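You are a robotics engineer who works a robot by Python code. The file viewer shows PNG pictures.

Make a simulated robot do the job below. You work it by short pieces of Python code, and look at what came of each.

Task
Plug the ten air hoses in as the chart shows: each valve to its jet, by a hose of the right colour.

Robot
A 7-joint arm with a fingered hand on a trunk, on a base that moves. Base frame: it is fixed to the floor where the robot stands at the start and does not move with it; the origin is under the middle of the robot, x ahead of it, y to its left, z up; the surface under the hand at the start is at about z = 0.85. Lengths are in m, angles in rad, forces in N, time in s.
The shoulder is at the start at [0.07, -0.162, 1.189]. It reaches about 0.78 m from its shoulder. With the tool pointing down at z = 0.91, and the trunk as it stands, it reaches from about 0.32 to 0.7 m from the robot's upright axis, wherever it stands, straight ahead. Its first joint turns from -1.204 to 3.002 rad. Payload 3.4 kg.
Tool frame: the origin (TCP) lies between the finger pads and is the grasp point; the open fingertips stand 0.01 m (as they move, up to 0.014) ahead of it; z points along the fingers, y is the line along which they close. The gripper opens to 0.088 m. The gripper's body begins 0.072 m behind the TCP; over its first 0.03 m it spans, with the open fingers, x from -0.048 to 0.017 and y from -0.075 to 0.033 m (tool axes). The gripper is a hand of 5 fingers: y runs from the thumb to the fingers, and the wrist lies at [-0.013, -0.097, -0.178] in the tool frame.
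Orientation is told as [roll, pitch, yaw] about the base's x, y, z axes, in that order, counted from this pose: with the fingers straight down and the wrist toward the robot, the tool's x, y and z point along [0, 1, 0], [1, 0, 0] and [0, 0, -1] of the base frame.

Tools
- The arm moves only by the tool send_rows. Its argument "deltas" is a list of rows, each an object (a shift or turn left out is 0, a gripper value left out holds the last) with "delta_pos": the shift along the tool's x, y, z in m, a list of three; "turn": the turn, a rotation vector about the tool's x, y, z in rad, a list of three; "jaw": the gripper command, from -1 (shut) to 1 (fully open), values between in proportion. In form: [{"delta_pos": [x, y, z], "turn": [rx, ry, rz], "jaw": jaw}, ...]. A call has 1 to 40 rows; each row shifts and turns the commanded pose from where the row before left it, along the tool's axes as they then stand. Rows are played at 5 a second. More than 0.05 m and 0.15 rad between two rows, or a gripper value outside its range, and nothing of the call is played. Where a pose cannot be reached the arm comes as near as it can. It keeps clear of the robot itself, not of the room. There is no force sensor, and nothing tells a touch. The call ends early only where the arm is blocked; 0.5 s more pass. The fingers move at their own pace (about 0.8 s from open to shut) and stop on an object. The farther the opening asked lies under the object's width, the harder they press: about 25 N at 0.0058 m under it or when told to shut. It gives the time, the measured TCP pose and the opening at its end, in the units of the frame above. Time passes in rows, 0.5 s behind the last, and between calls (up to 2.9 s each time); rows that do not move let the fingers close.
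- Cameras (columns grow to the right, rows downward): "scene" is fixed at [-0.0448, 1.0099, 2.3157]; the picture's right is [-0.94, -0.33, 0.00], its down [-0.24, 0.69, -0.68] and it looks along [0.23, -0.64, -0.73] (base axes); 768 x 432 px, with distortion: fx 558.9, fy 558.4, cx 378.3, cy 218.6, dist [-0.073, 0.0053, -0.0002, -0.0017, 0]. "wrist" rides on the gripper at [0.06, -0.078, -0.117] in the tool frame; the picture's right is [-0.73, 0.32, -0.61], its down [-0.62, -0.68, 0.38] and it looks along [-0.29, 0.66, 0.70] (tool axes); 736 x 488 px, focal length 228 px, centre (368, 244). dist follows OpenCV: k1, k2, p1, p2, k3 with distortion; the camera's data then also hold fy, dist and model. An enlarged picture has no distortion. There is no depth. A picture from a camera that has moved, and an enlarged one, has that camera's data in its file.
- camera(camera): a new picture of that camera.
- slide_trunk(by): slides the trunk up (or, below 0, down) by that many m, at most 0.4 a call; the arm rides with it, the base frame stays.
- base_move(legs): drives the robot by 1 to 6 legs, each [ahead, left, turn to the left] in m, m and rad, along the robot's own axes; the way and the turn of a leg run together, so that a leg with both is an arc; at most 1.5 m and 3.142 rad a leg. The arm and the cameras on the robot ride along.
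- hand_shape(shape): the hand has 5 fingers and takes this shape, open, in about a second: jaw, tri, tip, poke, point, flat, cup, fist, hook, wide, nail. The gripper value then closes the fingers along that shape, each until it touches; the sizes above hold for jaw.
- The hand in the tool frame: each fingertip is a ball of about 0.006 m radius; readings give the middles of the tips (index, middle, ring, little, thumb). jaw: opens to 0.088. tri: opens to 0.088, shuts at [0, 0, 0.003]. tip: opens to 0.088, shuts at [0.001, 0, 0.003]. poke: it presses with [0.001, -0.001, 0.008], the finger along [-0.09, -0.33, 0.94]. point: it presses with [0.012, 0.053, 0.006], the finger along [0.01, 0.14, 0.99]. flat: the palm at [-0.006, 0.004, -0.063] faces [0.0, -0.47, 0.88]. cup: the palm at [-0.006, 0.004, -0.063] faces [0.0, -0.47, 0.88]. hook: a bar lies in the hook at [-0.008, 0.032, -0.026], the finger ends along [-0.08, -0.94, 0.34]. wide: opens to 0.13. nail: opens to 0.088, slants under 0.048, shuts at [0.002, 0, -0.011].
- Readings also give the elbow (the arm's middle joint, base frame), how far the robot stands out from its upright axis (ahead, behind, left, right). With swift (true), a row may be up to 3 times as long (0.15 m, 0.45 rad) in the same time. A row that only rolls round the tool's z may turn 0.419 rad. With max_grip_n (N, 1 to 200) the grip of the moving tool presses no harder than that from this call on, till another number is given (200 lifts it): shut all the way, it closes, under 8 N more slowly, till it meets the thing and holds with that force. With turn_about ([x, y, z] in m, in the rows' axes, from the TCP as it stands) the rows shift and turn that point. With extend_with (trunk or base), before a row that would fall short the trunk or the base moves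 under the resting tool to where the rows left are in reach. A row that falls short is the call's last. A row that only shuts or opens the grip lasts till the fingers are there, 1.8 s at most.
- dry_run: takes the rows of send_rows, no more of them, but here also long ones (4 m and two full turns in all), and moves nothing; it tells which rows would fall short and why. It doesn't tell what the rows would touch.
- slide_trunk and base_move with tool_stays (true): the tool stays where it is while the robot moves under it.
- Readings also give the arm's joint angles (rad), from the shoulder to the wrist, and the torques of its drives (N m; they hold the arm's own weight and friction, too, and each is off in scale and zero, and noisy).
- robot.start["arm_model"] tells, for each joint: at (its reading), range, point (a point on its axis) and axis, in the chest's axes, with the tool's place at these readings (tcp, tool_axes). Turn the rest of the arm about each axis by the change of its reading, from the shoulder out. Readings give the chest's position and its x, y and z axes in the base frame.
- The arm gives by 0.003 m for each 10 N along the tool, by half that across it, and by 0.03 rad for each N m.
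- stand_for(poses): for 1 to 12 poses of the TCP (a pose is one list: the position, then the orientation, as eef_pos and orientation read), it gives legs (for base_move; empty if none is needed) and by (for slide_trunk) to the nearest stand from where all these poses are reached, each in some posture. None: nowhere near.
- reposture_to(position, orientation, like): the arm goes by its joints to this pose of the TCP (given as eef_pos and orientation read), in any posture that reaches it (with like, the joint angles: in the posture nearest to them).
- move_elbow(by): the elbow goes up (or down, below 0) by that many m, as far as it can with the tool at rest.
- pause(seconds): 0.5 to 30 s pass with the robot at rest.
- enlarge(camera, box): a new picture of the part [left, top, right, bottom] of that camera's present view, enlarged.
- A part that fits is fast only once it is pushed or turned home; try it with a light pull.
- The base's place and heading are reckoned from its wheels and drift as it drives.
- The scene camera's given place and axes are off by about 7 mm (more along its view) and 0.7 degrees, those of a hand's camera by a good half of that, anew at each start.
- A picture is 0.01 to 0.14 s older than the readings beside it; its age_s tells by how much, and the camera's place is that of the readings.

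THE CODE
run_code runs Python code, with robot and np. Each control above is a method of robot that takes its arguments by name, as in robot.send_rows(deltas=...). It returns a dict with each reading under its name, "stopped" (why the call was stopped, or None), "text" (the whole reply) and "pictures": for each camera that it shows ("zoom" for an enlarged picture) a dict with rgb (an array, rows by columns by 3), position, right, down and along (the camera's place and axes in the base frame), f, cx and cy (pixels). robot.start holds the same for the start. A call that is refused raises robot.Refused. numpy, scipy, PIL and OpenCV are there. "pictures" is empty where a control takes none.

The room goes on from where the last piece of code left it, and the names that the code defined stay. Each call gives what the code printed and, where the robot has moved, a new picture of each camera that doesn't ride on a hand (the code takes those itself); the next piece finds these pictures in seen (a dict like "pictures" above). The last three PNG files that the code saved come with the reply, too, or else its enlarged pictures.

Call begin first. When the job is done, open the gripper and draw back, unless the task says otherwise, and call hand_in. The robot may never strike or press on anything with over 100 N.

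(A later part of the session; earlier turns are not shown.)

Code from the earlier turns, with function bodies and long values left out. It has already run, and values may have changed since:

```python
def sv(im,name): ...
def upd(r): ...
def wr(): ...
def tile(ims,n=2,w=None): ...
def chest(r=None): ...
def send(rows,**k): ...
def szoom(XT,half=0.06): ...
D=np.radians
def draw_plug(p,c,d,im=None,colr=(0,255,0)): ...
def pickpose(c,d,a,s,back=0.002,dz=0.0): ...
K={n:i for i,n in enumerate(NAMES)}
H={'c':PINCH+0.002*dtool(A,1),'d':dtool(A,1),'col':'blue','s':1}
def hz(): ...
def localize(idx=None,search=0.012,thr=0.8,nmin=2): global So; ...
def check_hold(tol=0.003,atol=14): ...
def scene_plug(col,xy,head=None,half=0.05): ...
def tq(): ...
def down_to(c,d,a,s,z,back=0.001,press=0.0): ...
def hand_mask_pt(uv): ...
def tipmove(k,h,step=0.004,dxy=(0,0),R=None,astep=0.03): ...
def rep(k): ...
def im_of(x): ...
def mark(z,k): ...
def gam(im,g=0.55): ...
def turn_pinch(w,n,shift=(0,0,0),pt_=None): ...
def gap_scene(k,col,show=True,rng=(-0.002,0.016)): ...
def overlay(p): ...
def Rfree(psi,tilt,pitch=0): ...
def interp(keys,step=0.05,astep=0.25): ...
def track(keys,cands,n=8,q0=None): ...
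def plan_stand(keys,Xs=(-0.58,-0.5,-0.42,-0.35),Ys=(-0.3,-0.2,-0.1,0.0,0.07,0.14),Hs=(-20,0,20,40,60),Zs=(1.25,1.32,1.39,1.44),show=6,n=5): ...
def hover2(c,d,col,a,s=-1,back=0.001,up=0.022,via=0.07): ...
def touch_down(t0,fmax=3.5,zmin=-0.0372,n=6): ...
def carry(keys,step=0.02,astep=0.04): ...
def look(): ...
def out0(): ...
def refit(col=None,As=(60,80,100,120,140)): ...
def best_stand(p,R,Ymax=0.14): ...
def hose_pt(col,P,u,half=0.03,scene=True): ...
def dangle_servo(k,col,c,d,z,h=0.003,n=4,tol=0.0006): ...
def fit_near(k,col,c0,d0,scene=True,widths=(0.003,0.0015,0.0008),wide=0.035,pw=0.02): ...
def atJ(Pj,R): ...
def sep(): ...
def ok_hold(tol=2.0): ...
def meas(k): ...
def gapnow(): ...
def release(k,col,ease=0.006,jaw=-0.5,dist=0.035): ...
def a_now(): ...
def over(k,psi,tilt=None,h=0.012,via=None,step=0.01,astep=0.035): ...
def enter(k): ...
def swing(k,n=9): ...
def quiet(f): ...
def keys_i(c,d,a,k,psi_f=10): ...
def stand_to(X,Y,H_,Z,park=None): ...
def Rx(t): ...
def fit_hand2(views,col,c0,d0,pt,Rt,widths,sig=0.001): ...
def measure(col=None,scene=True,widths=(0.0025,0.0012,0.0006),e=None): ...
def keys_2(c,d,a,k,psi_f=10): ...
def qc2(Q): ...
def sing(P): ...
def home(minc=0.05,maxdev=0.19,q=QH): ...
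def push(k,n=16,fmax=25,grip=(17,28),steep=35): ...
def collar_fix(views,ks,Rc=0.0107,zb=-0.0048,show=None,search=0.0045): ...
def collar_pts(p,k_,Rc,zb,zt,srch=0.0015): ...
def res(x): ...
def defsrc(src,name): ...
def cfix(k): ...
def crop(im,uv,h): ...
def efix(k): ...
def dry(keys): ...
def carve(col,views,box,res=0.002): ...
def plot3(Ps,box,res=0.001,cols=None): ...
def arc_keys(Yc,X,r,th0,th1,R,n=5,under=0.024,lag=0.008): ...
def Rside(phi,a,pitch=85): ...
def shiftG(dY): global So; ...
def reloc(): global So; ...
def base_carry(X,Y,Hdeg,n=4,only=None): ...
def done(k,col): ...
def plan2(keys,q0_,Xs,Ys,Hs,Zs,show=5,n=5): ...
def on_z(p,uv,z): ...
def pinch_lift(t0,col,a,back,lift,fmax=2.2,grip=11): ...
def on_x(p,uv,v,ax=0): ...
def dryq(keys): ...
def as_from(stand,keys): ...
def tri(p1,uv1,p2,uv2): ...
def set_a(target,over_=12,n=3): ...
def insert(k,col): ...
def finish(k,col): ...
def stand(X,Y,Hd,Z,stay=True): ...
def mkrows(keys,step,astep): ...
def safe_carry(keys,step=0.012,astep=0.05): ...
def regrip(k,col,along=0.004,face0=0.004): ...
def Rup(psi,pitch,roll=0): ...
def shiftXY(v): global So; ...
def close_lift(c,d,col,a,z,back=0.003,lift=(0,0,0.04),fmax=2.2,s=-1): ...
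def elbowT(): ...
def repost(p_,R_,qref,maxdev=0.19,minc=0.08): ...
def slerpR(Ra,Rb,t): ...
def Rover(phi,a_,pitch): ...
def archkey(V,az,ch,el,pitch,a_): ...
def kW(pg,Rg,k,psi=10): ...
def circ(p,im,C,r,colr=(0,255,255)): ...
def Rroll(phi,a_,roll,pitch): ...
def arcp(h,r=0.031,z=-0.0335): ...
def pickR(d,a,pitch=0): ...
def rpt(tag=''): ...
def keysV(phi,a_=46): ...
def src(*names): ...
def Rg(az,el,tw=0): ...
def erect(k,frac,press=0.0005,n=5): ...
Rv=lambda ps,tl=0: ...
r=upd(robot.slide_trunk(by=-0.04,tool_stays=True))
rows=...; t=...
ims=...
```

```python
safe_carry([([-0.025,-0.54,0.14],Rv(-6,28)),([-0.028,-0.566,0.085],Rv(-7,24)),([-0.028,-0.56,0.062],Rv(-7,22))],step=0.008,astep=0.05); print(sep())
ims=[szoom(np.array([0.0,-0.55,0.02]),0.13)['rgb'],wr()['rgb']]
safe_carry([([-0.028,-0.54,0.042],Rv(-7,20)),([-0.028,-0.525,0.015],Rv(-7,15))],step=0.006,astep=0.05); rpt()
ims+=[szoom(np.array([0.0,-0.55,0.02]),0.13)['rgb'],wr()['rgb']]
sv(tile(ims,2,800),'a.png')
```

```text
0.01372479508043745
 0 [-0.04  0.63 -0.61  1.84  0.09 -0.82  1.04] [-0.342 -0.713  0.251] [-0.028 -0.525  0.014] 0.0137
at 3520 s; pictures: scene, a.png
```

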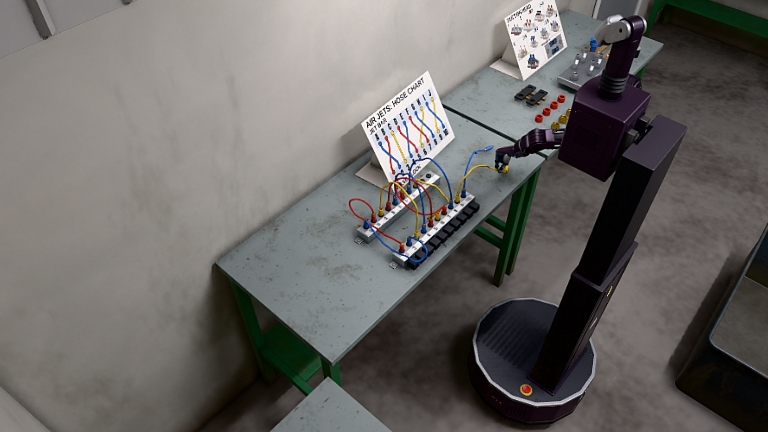

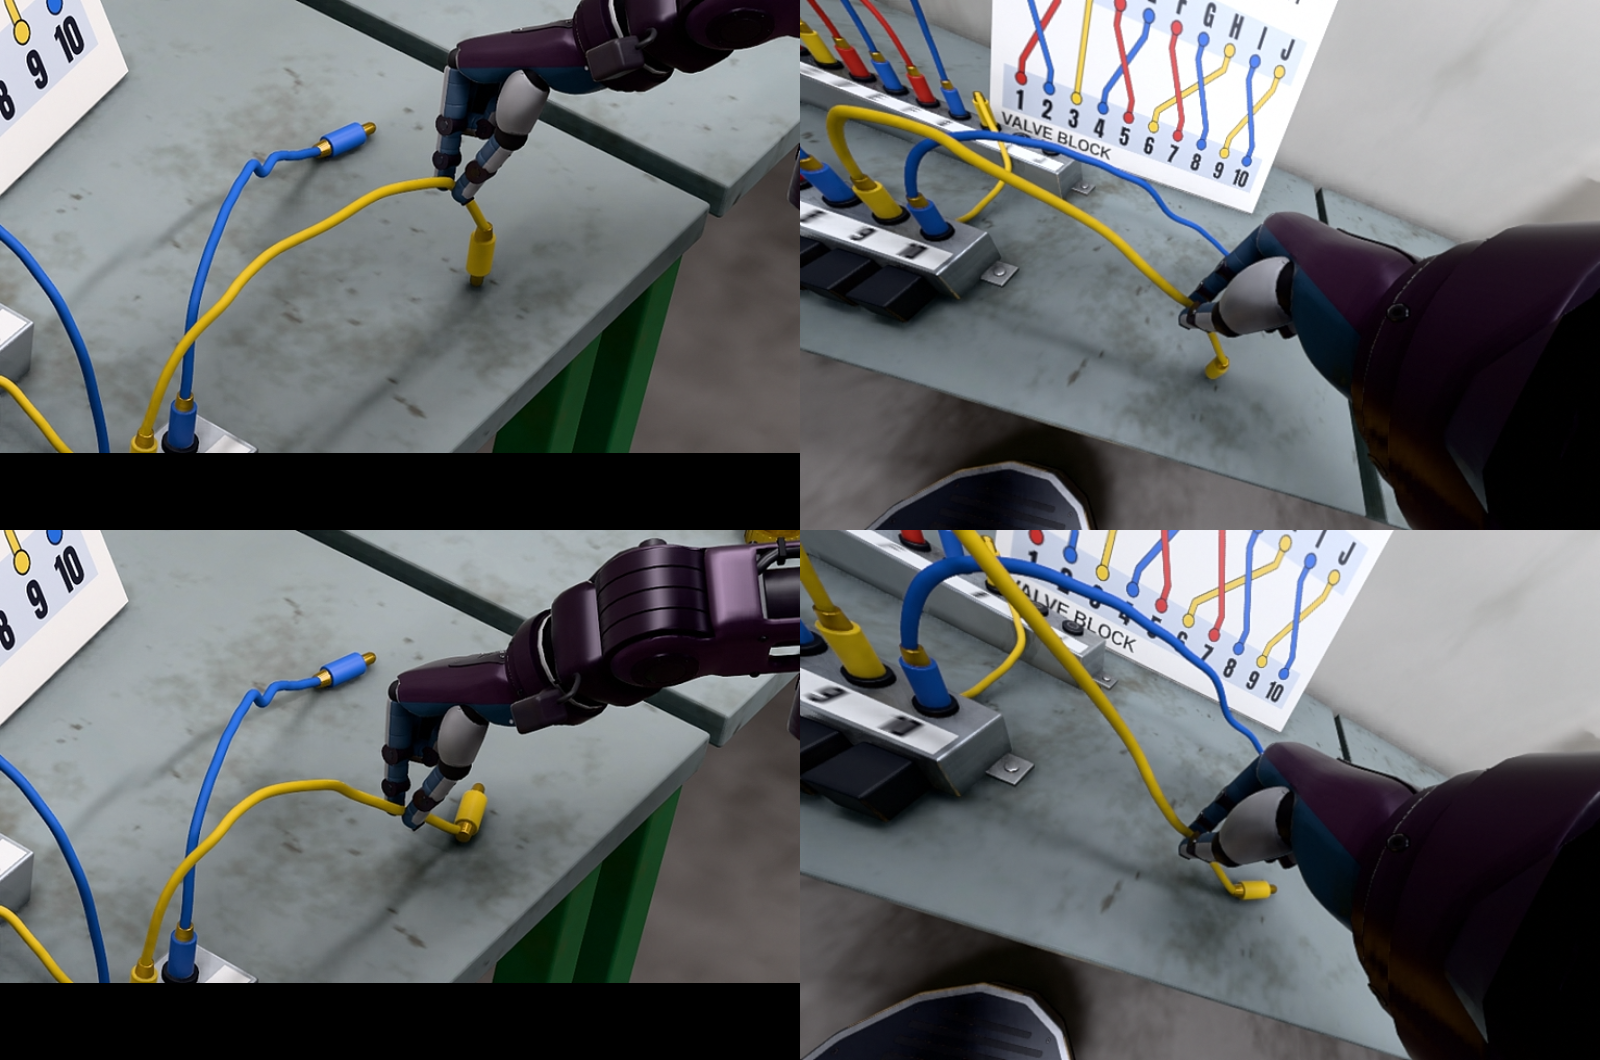

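```python
send([{'jaw':-0.8},{'jaw':-0.6},{'jaw':-0.45},{}],max_grip_n=11)
safe_carry([([-0.028,-0.545,0.07],Rv(-7,15)),([0.02,-0.6,0.16],Rv(-10,0))],step=0.012,astep=0.08); rpt()
sv(tile([szoom(np.array([0.06,-0.53,0.02]),0.18)['rgb'],wr()['rgb']],2,900),'a.png')
```

```text
0 [ 0.28  0.85 -0.58  2.13  0.35 -1.41  0.96] [-0.271 -0.767  0.308] [ 0.022 -0.601  0.161] 0.036
at 3526 s; pictures: scene, a.png
```

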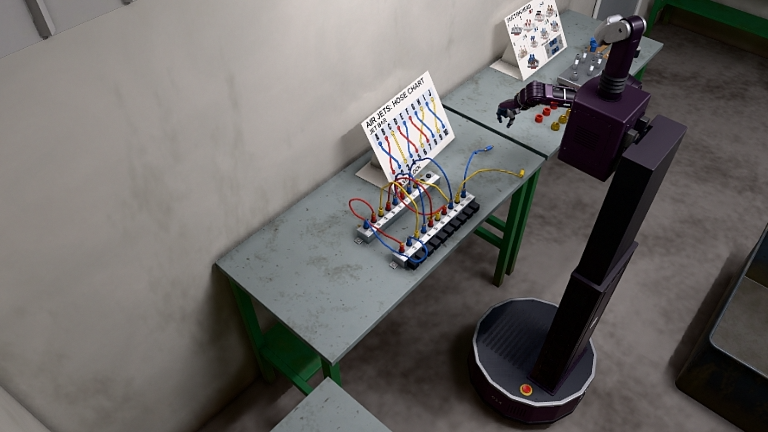

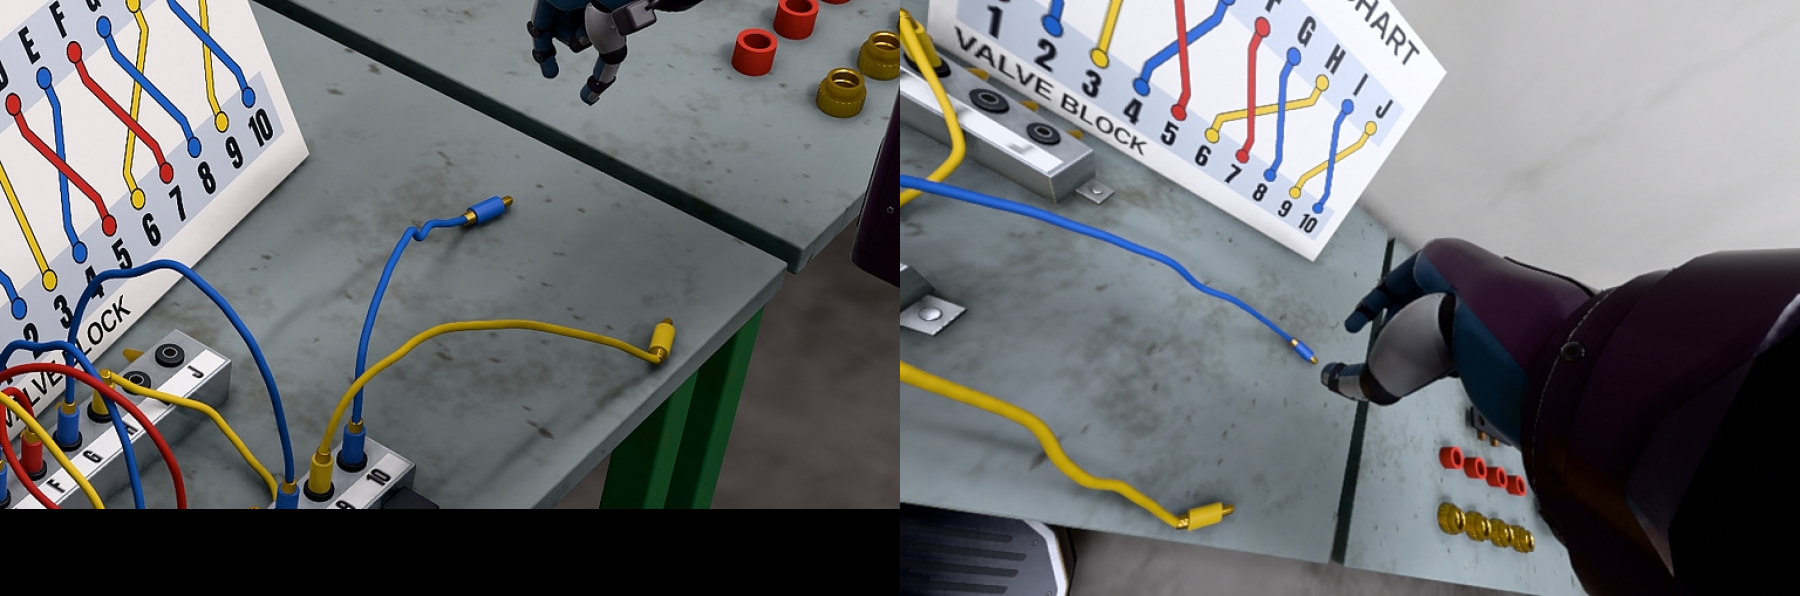

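```python
safe_carry([([0.09,-0.53,0.16],Rv(-5,10))],step=0.025,astep=0.1)
stand(-0.42,-0.29,22,1.42); rpt()
safe_carry([([0.13,-0.47,0.15],Rv(0,15))],step=0.025,astep=0.1)
p=localize(search=0.02); p=localize()
k=K['I']; col='blue'; H['col']=col
c,d,hs=scene_plug('blue',(0.102,-0.657),D(-106))
pg,Rg_=pickpose(c,d,D(57),-1,0.003)
safe_carry([([0.11,-0.6,0.14],Rv(-10,-5)),(pg+[0,0,0.1],Rg_)],step=0.025,astep=0.1); rpt()
sv(tile([szoom(np.array([0.06,-0.57,0.02]),0.15)['rgb'],wr()['rgb']],2,900),'a.png')
```

```text
base [-0.4183 -0.2955  0.3941] None
chest 1.419 [-0.71  1.54 -0.02  1.94  0.35 -0.55  1.69] [ 0.093 -0.527  0.158]
 23 [-0.71  1.54 -0.02  1.94  0.35 -0.55  1.69] [-0.162 -0.697  0.501] [ 0.093 -0.527  0.158] 0.036
localized ['I', 'J'] res 0.02 shift [-0.6  3.4  0.6] turn [-0.4  0.2 -7.6]
localized ['I', 'J'] res 0.01 shift [0.  0.  0.6] turn [-0.5  0.2 -0.5]
scene plug [ 0.1019 -0.6571 -0.0381] [-0.282 -0.959  0.   ] 0.3
 22 [ 0.03  1.   -0.49  1.46  0.08 -1.22  1.03] [-0.17  -0.64   0.349] [ 0.107 -0.651  0.066] 0.0366
at 3538 s; pictures: scene, a.png
```

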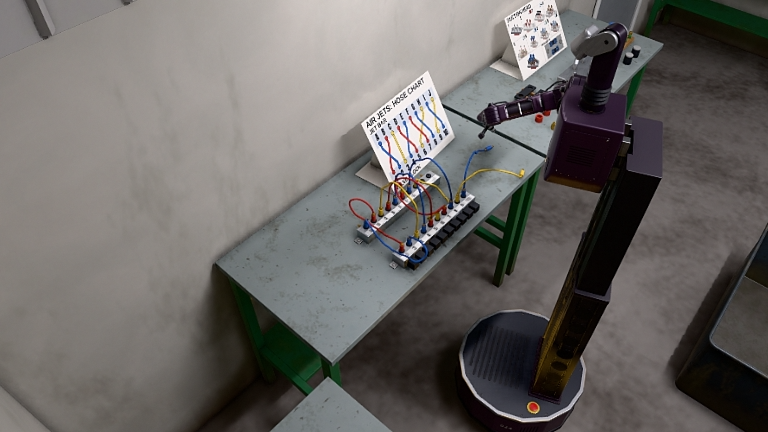

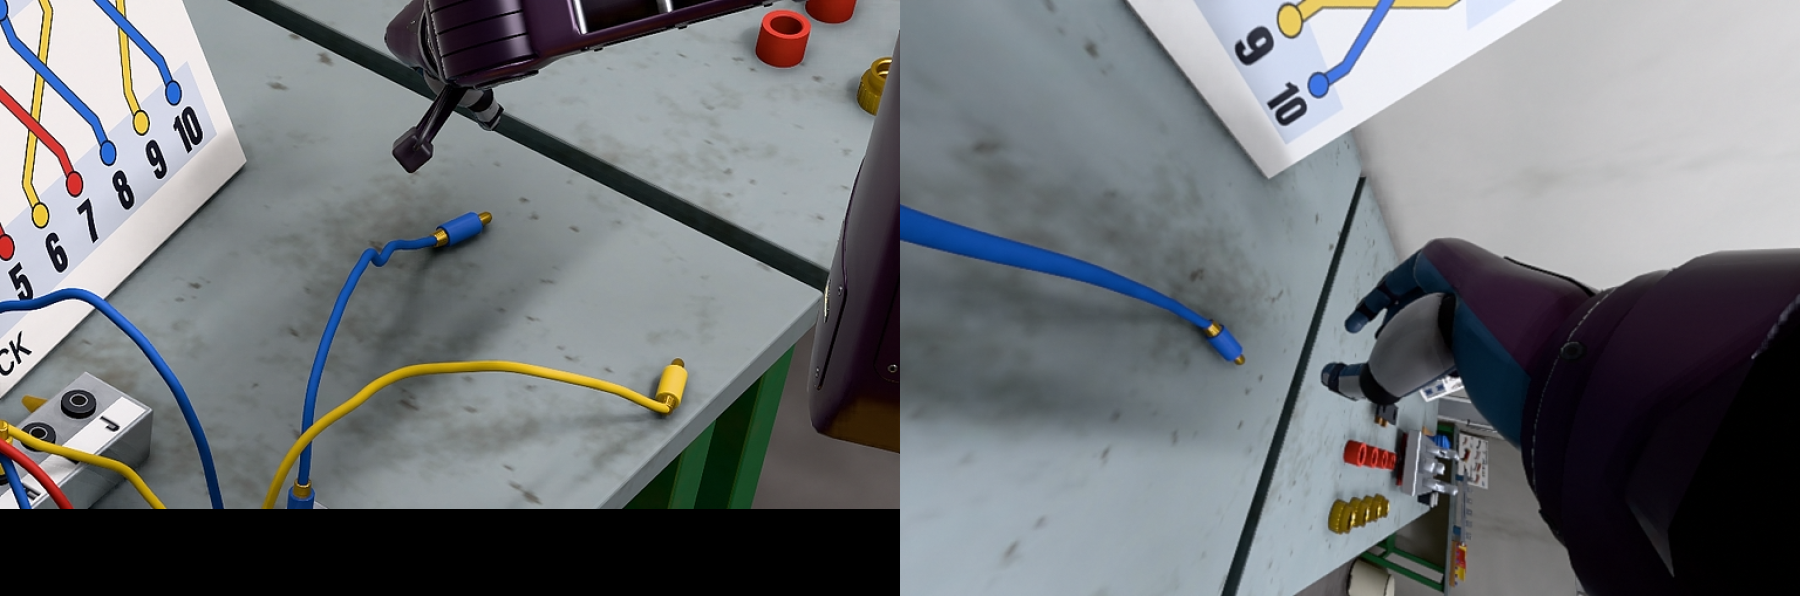

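```python
c,d,z=hover2(c,d,col,D(58),back=0.003,via=0)
sv(tile([draw_plug(z,c,d),szoom(np.array([0.08,-0.58,0.02]),0.1)['rgb'],wr()['rgb']],2,800),'a.png')
```

```text
plug [ 0.1025 -0.6603 -0.0381] [-0.285 -0.958  0.   ] 0.32 q [ 0.11  0.8  -0.54  1.1  -0.08 -0.98  1.07]
at 3540 s; pictures: scene, a.png
```

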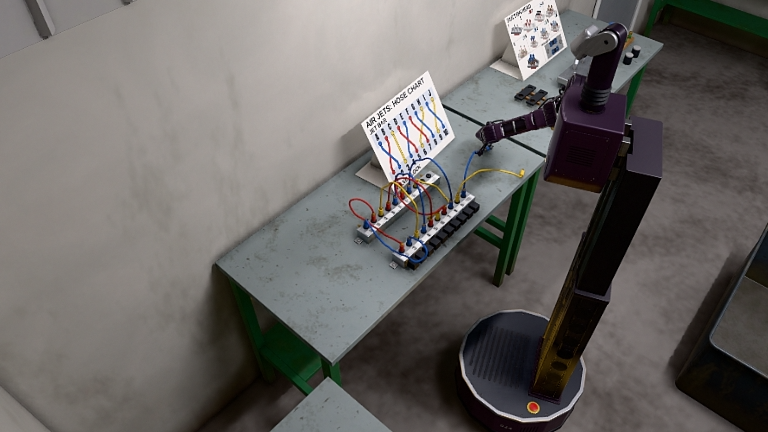

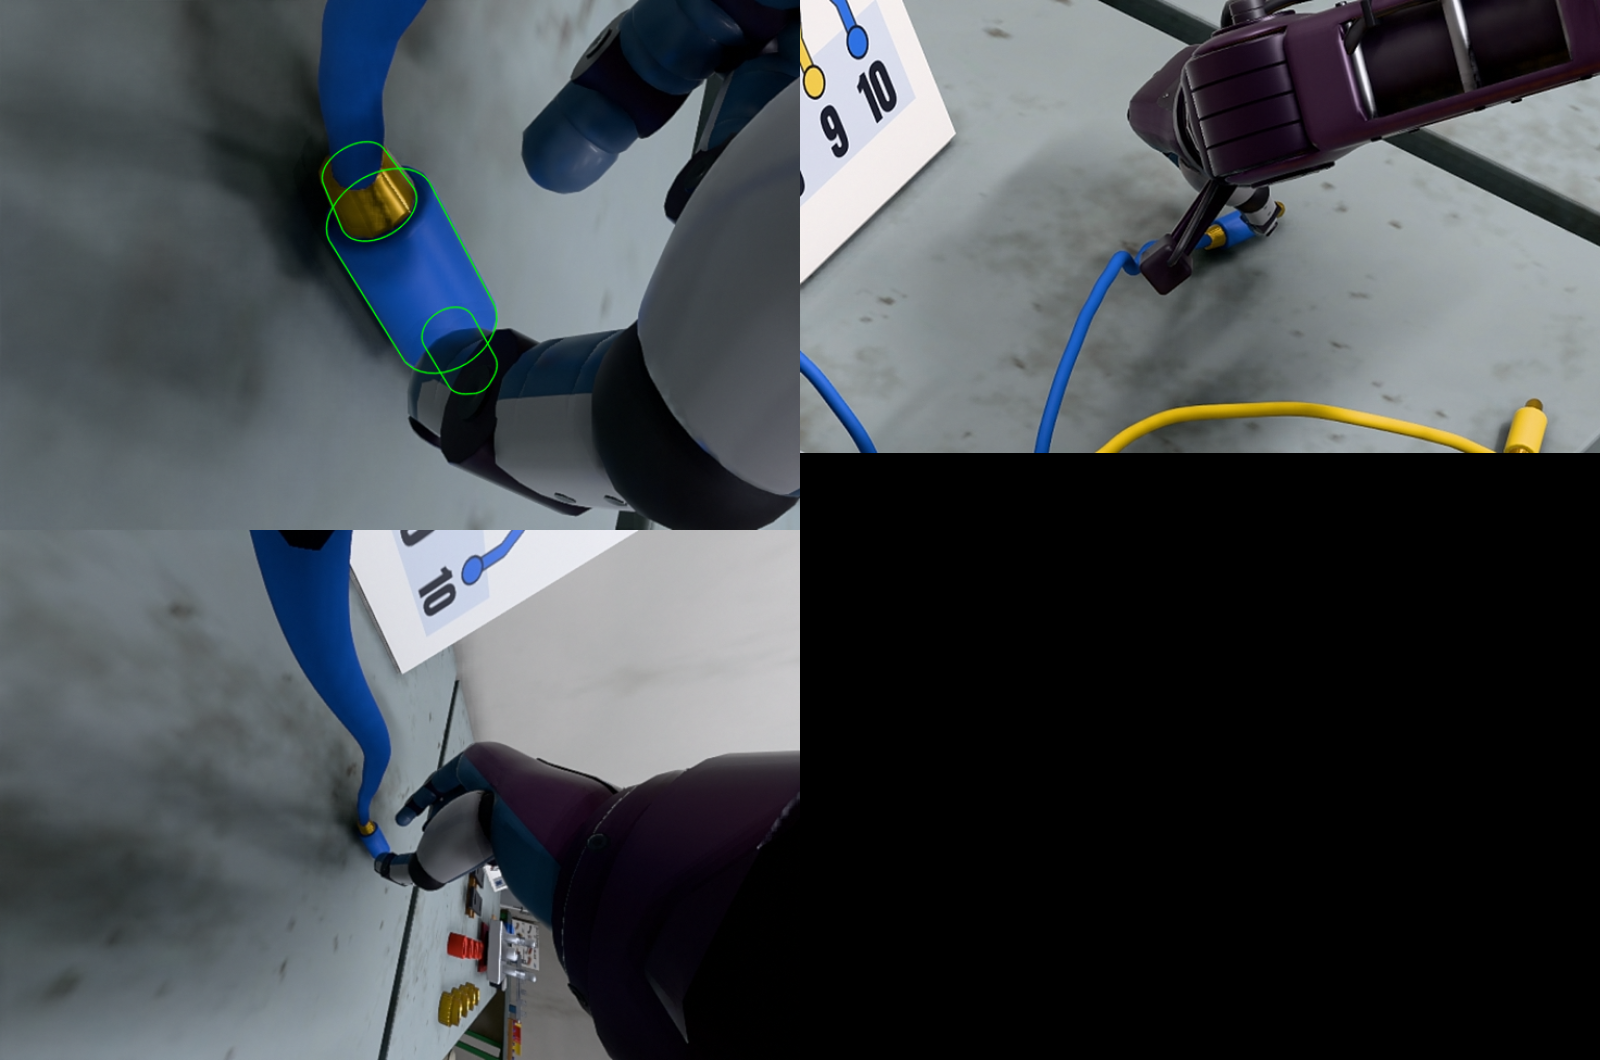

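```python
close_lift(c,d,col,D(58),z,back=0.003,lift=(0.005,0.015,0.04)); rpt()
sv(tile(H['ims']+[szoom(np.array([0.08,-0.55,0.02]),0.14)['rgb'],wr()['rgb']],2,800),'a.png')
```

```text
z -0.0348 fz -0.8
 z -0.0349 fz 1.5
 z -0.0365 fz 5.0
 eased 0.5
[[1.0, 12.0, 2.9], [-6.8, -3.1, -46.5], [0.2, -10.9, 0.5]]
plug [ 0.1075 -0.6433  0.0004] [-0.28 -0.96  0.04] err 0.33 | tool [ 0.4 -0.1  2.6] [-0.87  0.    0.5 ] a 60 out 0.1 along -0.1 sh [0. 0. 0.] 
(np.float64(0.2), np.float64(0.1))
 22 [ 0.11  0.85 -0.56  1.2  -0.03 -1.06  1.07] [-0.166 -0.607  0.312] [ 0.109 -0.642  0.004] 0.0221
at 3547 s; pictures: scene, a.png
```

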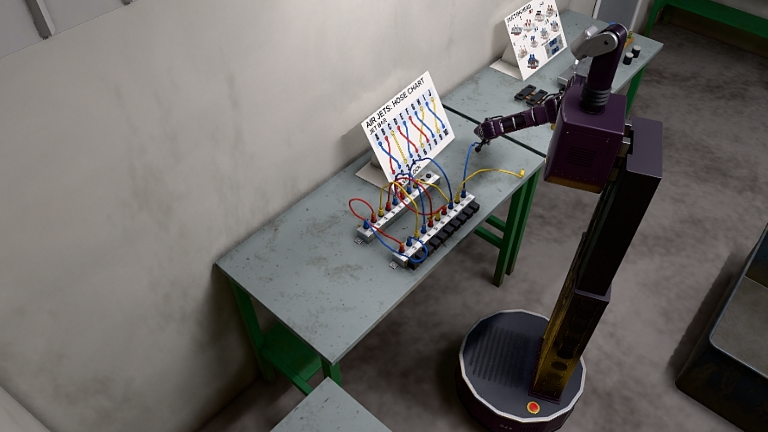

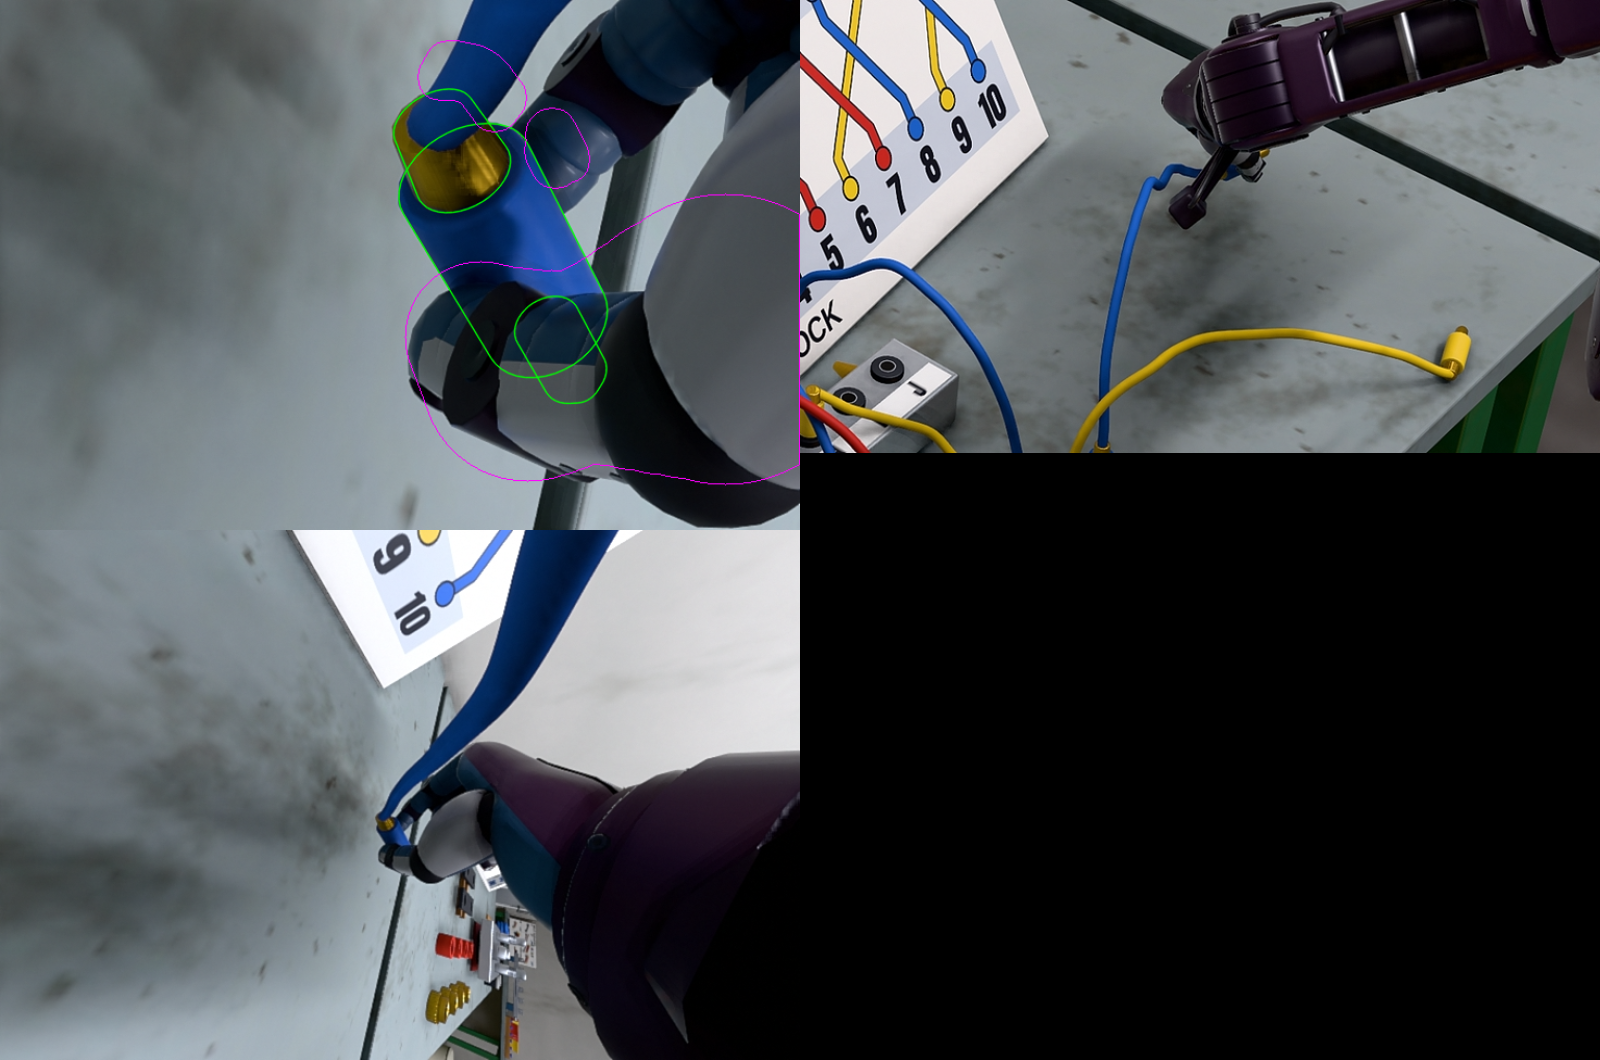

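```python
send([{'jaw':-1}],max_grip_n=16)
safe_carry([([0.135,-0.58,0.04],Rv(-10,-15)),([0.17,-0.50,0.07],Rv(0,5))],step=0.012,astep=0.05); quiet(lambda: refit(As=(45,60,75))); print(a_now(),out0(),sep())
ims=[szoom(np.array([0.1,-0.42,0.08]),0.16)['rgb'],wr()['rgb']]
if a_now()<80 and sep()>0.018:
    safe_carry([([0.17,-0.42,0.12],Rv(0,30))],step=0.012,astep=0.05); quiet(lambda: refit(As=(45,60,75))); print(a_now(),out0(),sep())
    ims+=[szoom(np.array([0.1,-0.4,0.1]),0.16)['rgb'],wr()['rgb']]
rpt(); sv(tile(ims+H['ims'],2,800),'a.png')
```

```text
60.527533691285804 (np.float64(0.7), np.float64(0.4)) 0.022714312668447617
62.35041040321572 (np.float64(0.5), np.float64(0.7)) 0.022714312668447617
 22 [ 0.14  0.99 -0.45  1.52  0.99 -0.5   0.76] [-0.15  -0.631  0.353] [ 0.169 -0.418  0.118] 0.0227
at 3555 s; pictures: scene, a.png
```

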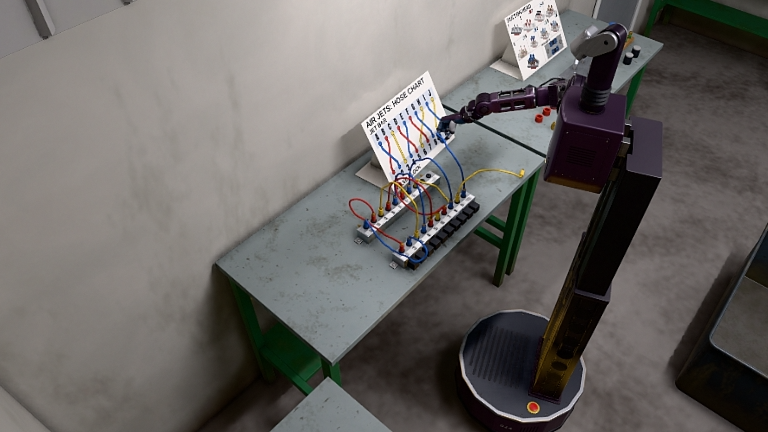

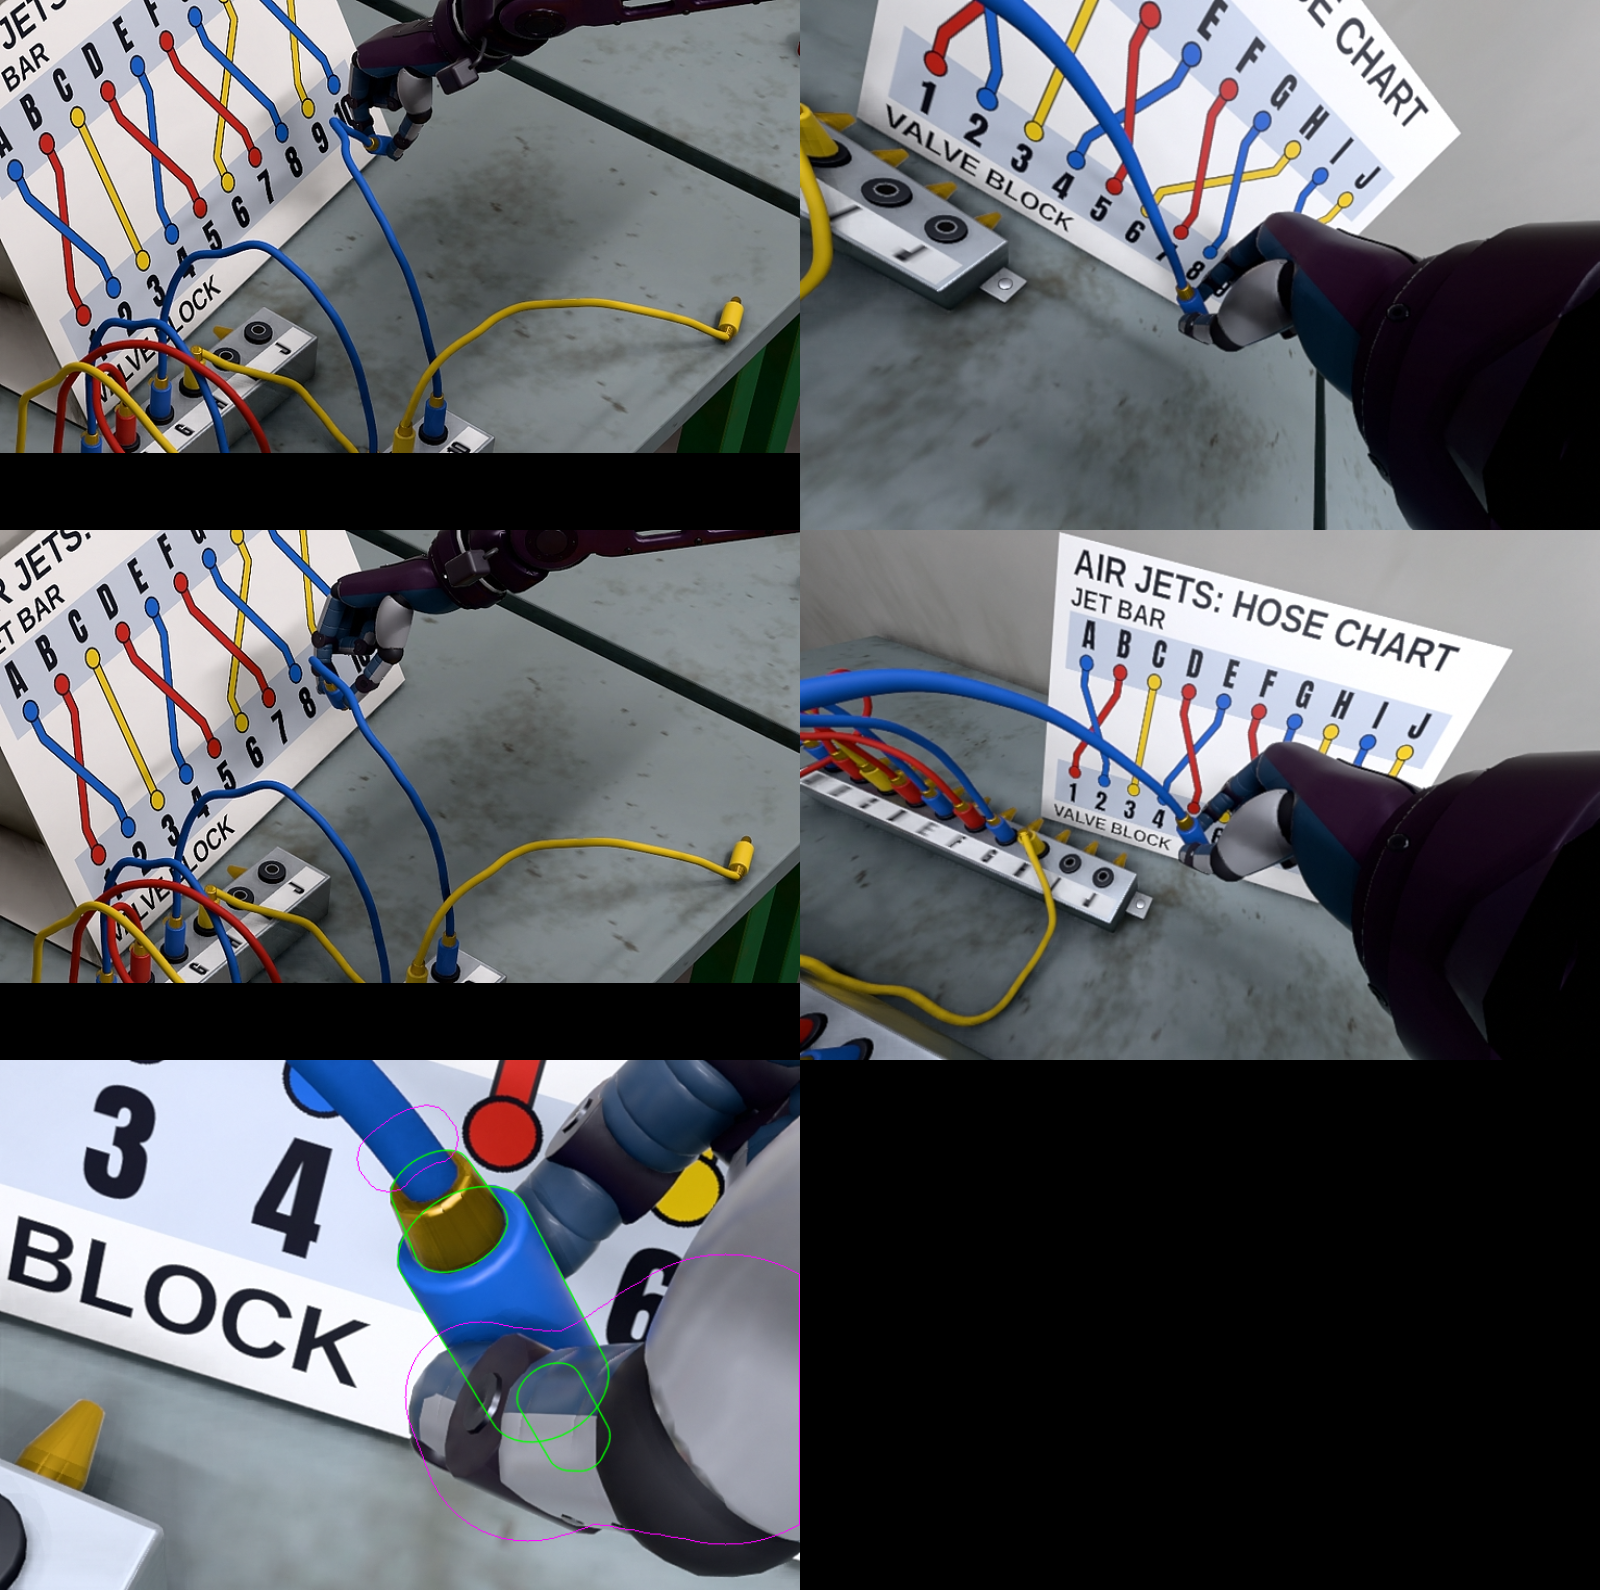

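```python
p=localize()
safe_carry([([0.168,-0.35,0.125],Rv(0,50))],step=0.012,astep=0.05); quiet(lambda: refit(As=(45,60,75))); print(a_now(),out0(),sep())
ims=[szoom(np.array([0.1,-0.35,0.1]),0.16)['rgb']]
if a_now()<76:
    over(k,0,54,h=0.018,via=[([0.168,-0.315,0.08],Rv(0,54))]); print(a_now(),out0(),sep())
    ims+=[szoom(np.array([0.1,-0.33,0.08]),0.16)['rgb']]
rpt(); sv(tile(ims+H['ims']+[wr()['rgb']],2,800),'a.png')
```

```text
localized ['I', 'J'] res 0.00 shift [-0.6  0.6  0.2] turn [-0.2  0.   1. ]
61.54164330241844 (np.float64(0.7), np.float64(0.8)) 0.023410681322849194
3 rows every row is in reach
fingertips at the last pose, as now be
plug [ 0.1585 -0.2983  0.0509] [-0.02 -0.12 -0.99] err 0.37 | tool [-0.2  0.4  3.8] [-0.87 -0.02  0.48] a 61 out 0.9 along 1.0 sh [0. 0. 0.] 
(np.float64(0.5), np.float64(0.5))
plug [ 0.1594 -0.2991  0.0522] [ 0.   -0.12 -0.99] err 0.43 | tool [-0.1  0.7  3.7] [-0.87  0.    0.48] a 61 out 0.9 along 1.0 sh [ 0.2  0.2 -0. ] e
   tip ball [ 0.5  0.2 30.8] tilt 7.1 gap 39.3 tips [[-0.4, 11.4, 1.8], [-0.4, -11.8, 2.1]]
60.98940335469609 (np.float64(0.3), np.float64(0.1)) 0.023201939574095953
 22 [ 0.2   0.55 -0.34  1.11  1.8  -0.39 -0.2 ] [-0.162 -0.527  0.264] [ 0.158 -0.301  0.055] 0.0232
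at 3560 s; pictures: scene, a.png
```

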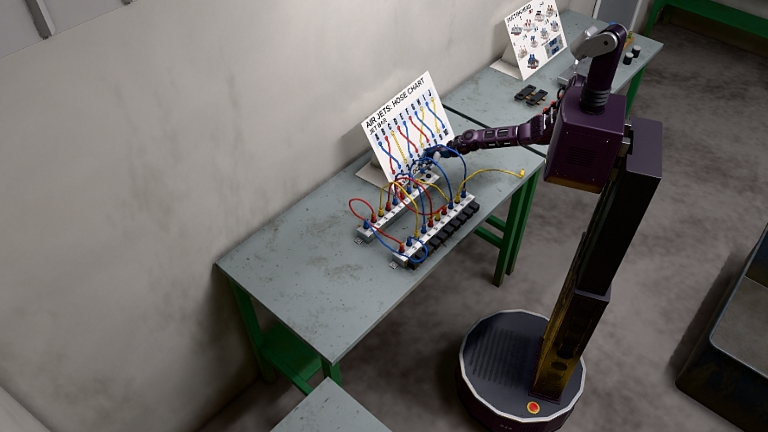

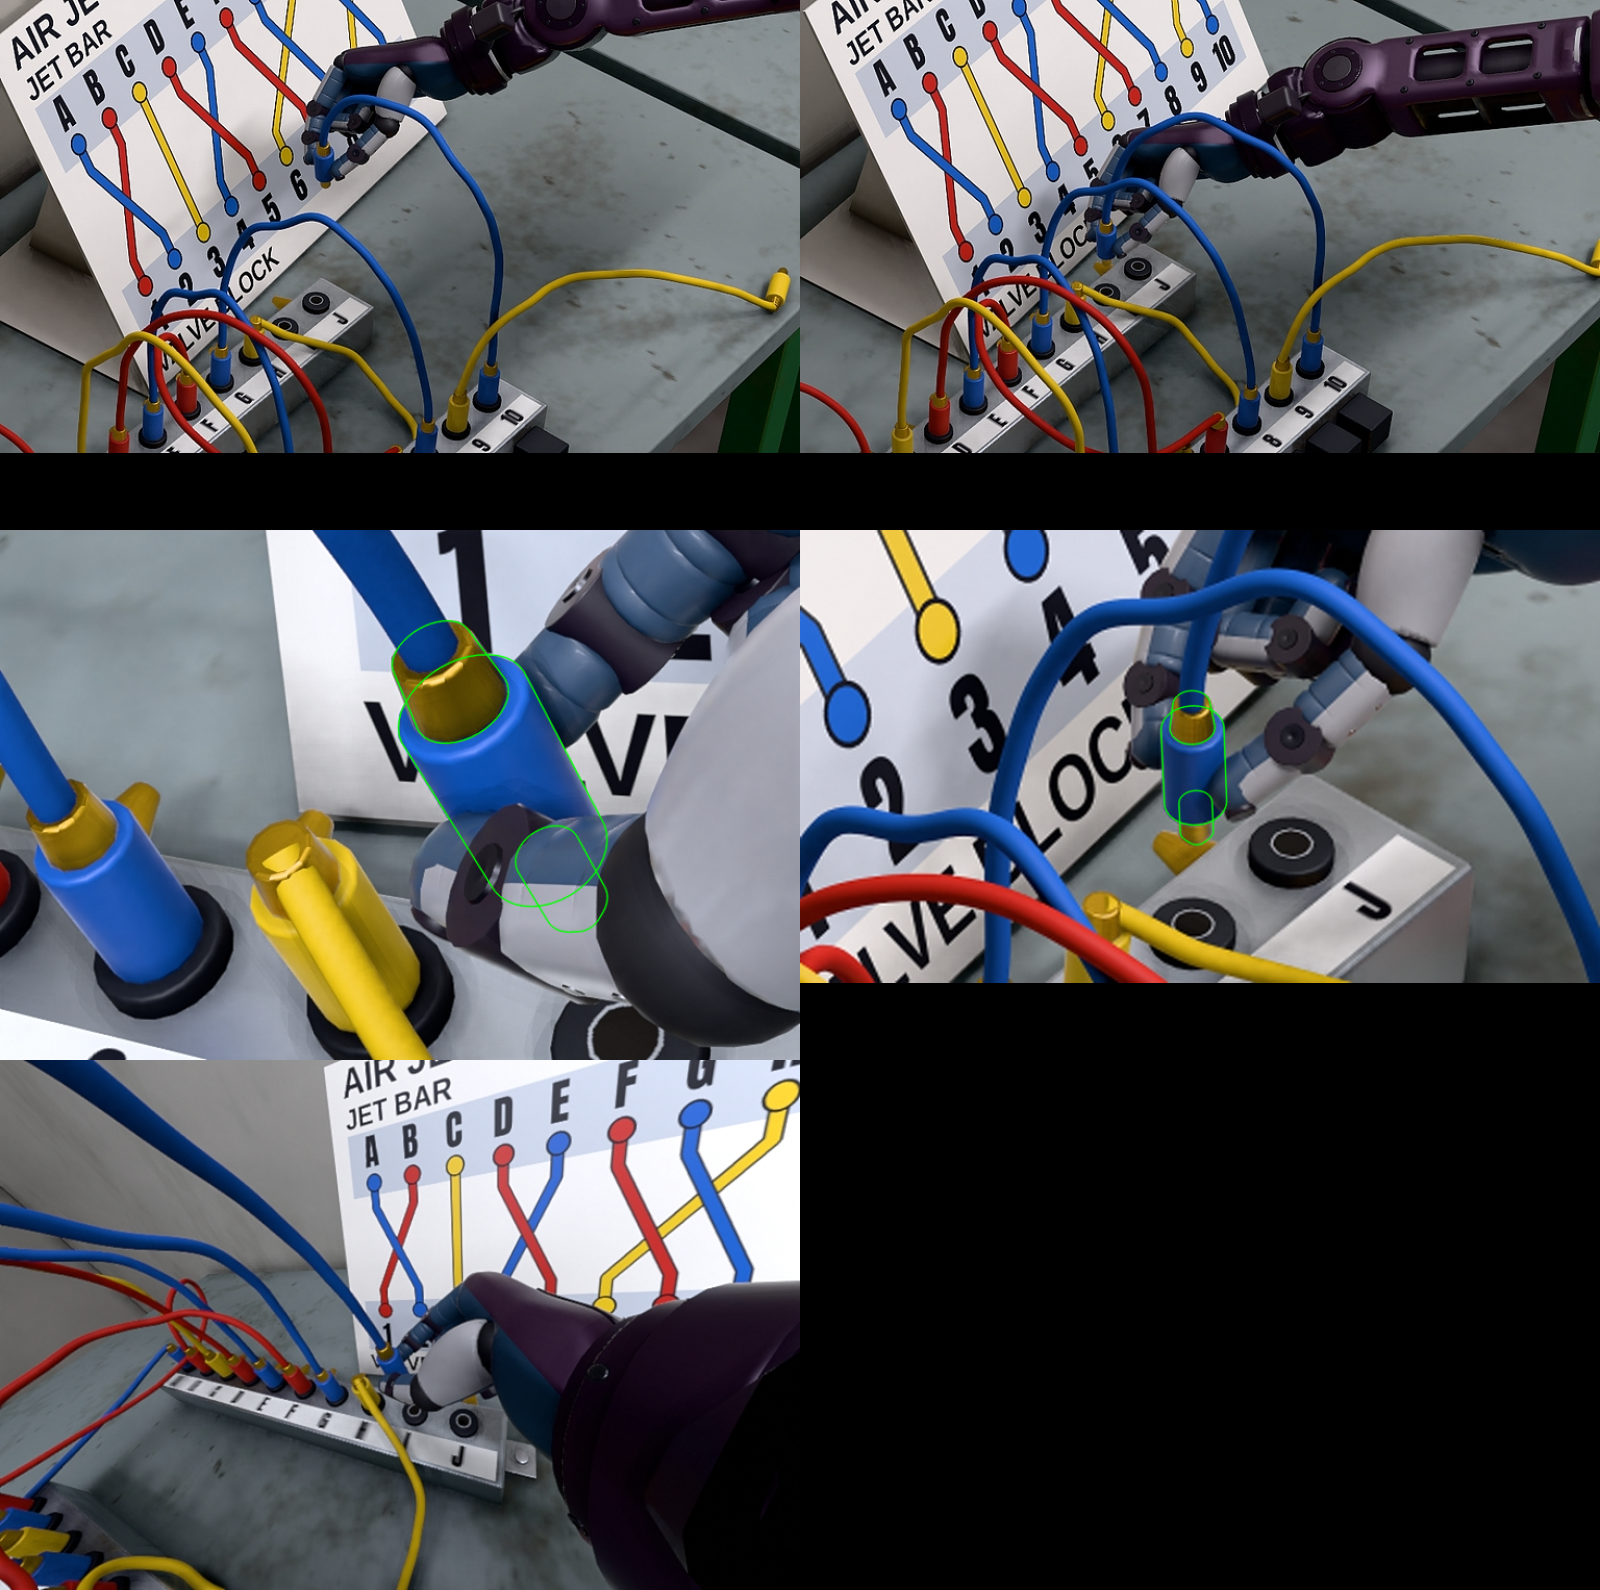

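```python
tipmove(k,0.014,step=0.005); meas(k)
tp=enter(k); ims=list(H['ims'])
if np.linalg.norm(tp[:2])<0.0025 and tp[2]<0.0022: swing(k)
print(a_now(),out0(),gapnow())
sv(tile(ims+H['ims'],2,800),'a.png')
```

```text
plug [ 0.1591 -0.3002  0.0365] [ 0.01 -0.12 -0.99] err 0.42 | tool [0.1 0.7 3.7] [-0.87  0.02  0.49] a 61 out 0.9 along 0.8 sh [ 0.1  0.  -0. ] e
   tip ball [ 0.5 -0.7 15.2] tilt 6.7 gap 23.6 tips [[-0.4, 11.4, 1.8], [-0.4, -11.8, 2.1]]
plug [ 0.158  -0.299   0.0277] [ 0.04 -0.11 -0.99] err 0.38 | tool [0.3 0.2 3.4] [-0.87  0.04  0.49] a 60 out 0.7 along 0.5 sh [0.  0.1 0. ] e
   tip ball [-0.1  0.5  6.4] tilt 6.8 gap 14.8 tips [[0.8, 11.1, 1.9], [-0.2, -12.4, 2.6]]
plug [ 0.158 -0.299  0.022] [ 0.04 -0.12 -0.99] err 0.38 | tool [0.7 0.1 3.3] [-0.87  0.04  0.49] a 61 out 0.9 along 0.0 sh [ 0.2  0.1 -0. ] e
   tip ball [-0.1  0.4  0.7] tilt 7.0 gap 9.1 tips [[0.6, 9.7, 2.7], [-1.1, -12.0, 1.5]]
fz 1.0
plug [ 0.158  -0.2992  0.022 ] [ 0.03 -0.11 -0.99] err 0.38 | tool [ 0.8 -0.1  3.1] [-0.87  0.03  0.5 ] a 60 out 0.8 along -0.1 sh [0.1 0.  0.1] e
   tip ball [-0.2  0.4  0.7] tilt 6.5 gap 9.1 tips [[0.6, 9.7, 2.7], [-1.1, -12.0, 1.5]]
fz 1.6
plug [ 0.1583 -0.2991  0.0208] [ 0.02 -0.11 -0.99] err 0.38 | tool [1.2 0.2 2.7] [-0.87  0.02  0.49] a 61 out 0.6 along -0.6 sh [ 0.1 -0.1  0.1] e
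   tip ball [-0.2  0.4 -0.6] tilt 6.7 gap 7.9 tips [[0.6, 9.7, 2.7], [-1.1, -12.0, 1.5]]
fz 3.7
plug [ 0.1585 -0.3008  0.0206] [ 0.02 -0.05 -1.  ] err 0.38 | tool [1.4 0.1 3.2] [-0.84  0.02  0.55] a 57 out 1.2 along -0.6 sh [0.2 0.2 0. ] e
   tip ball [-0.   0.  -0.8] tilt 3.2 gap 7.7 tips [[1.9, 10.3, 3.0], [-0.4, -11.2, 2.2]]
fz 2.3
56.954315498455834 (np.float64(1.1), np.float64(-0.7)) 0.0076637952365862065
at 3565 s; pictures: scene, a.png
```

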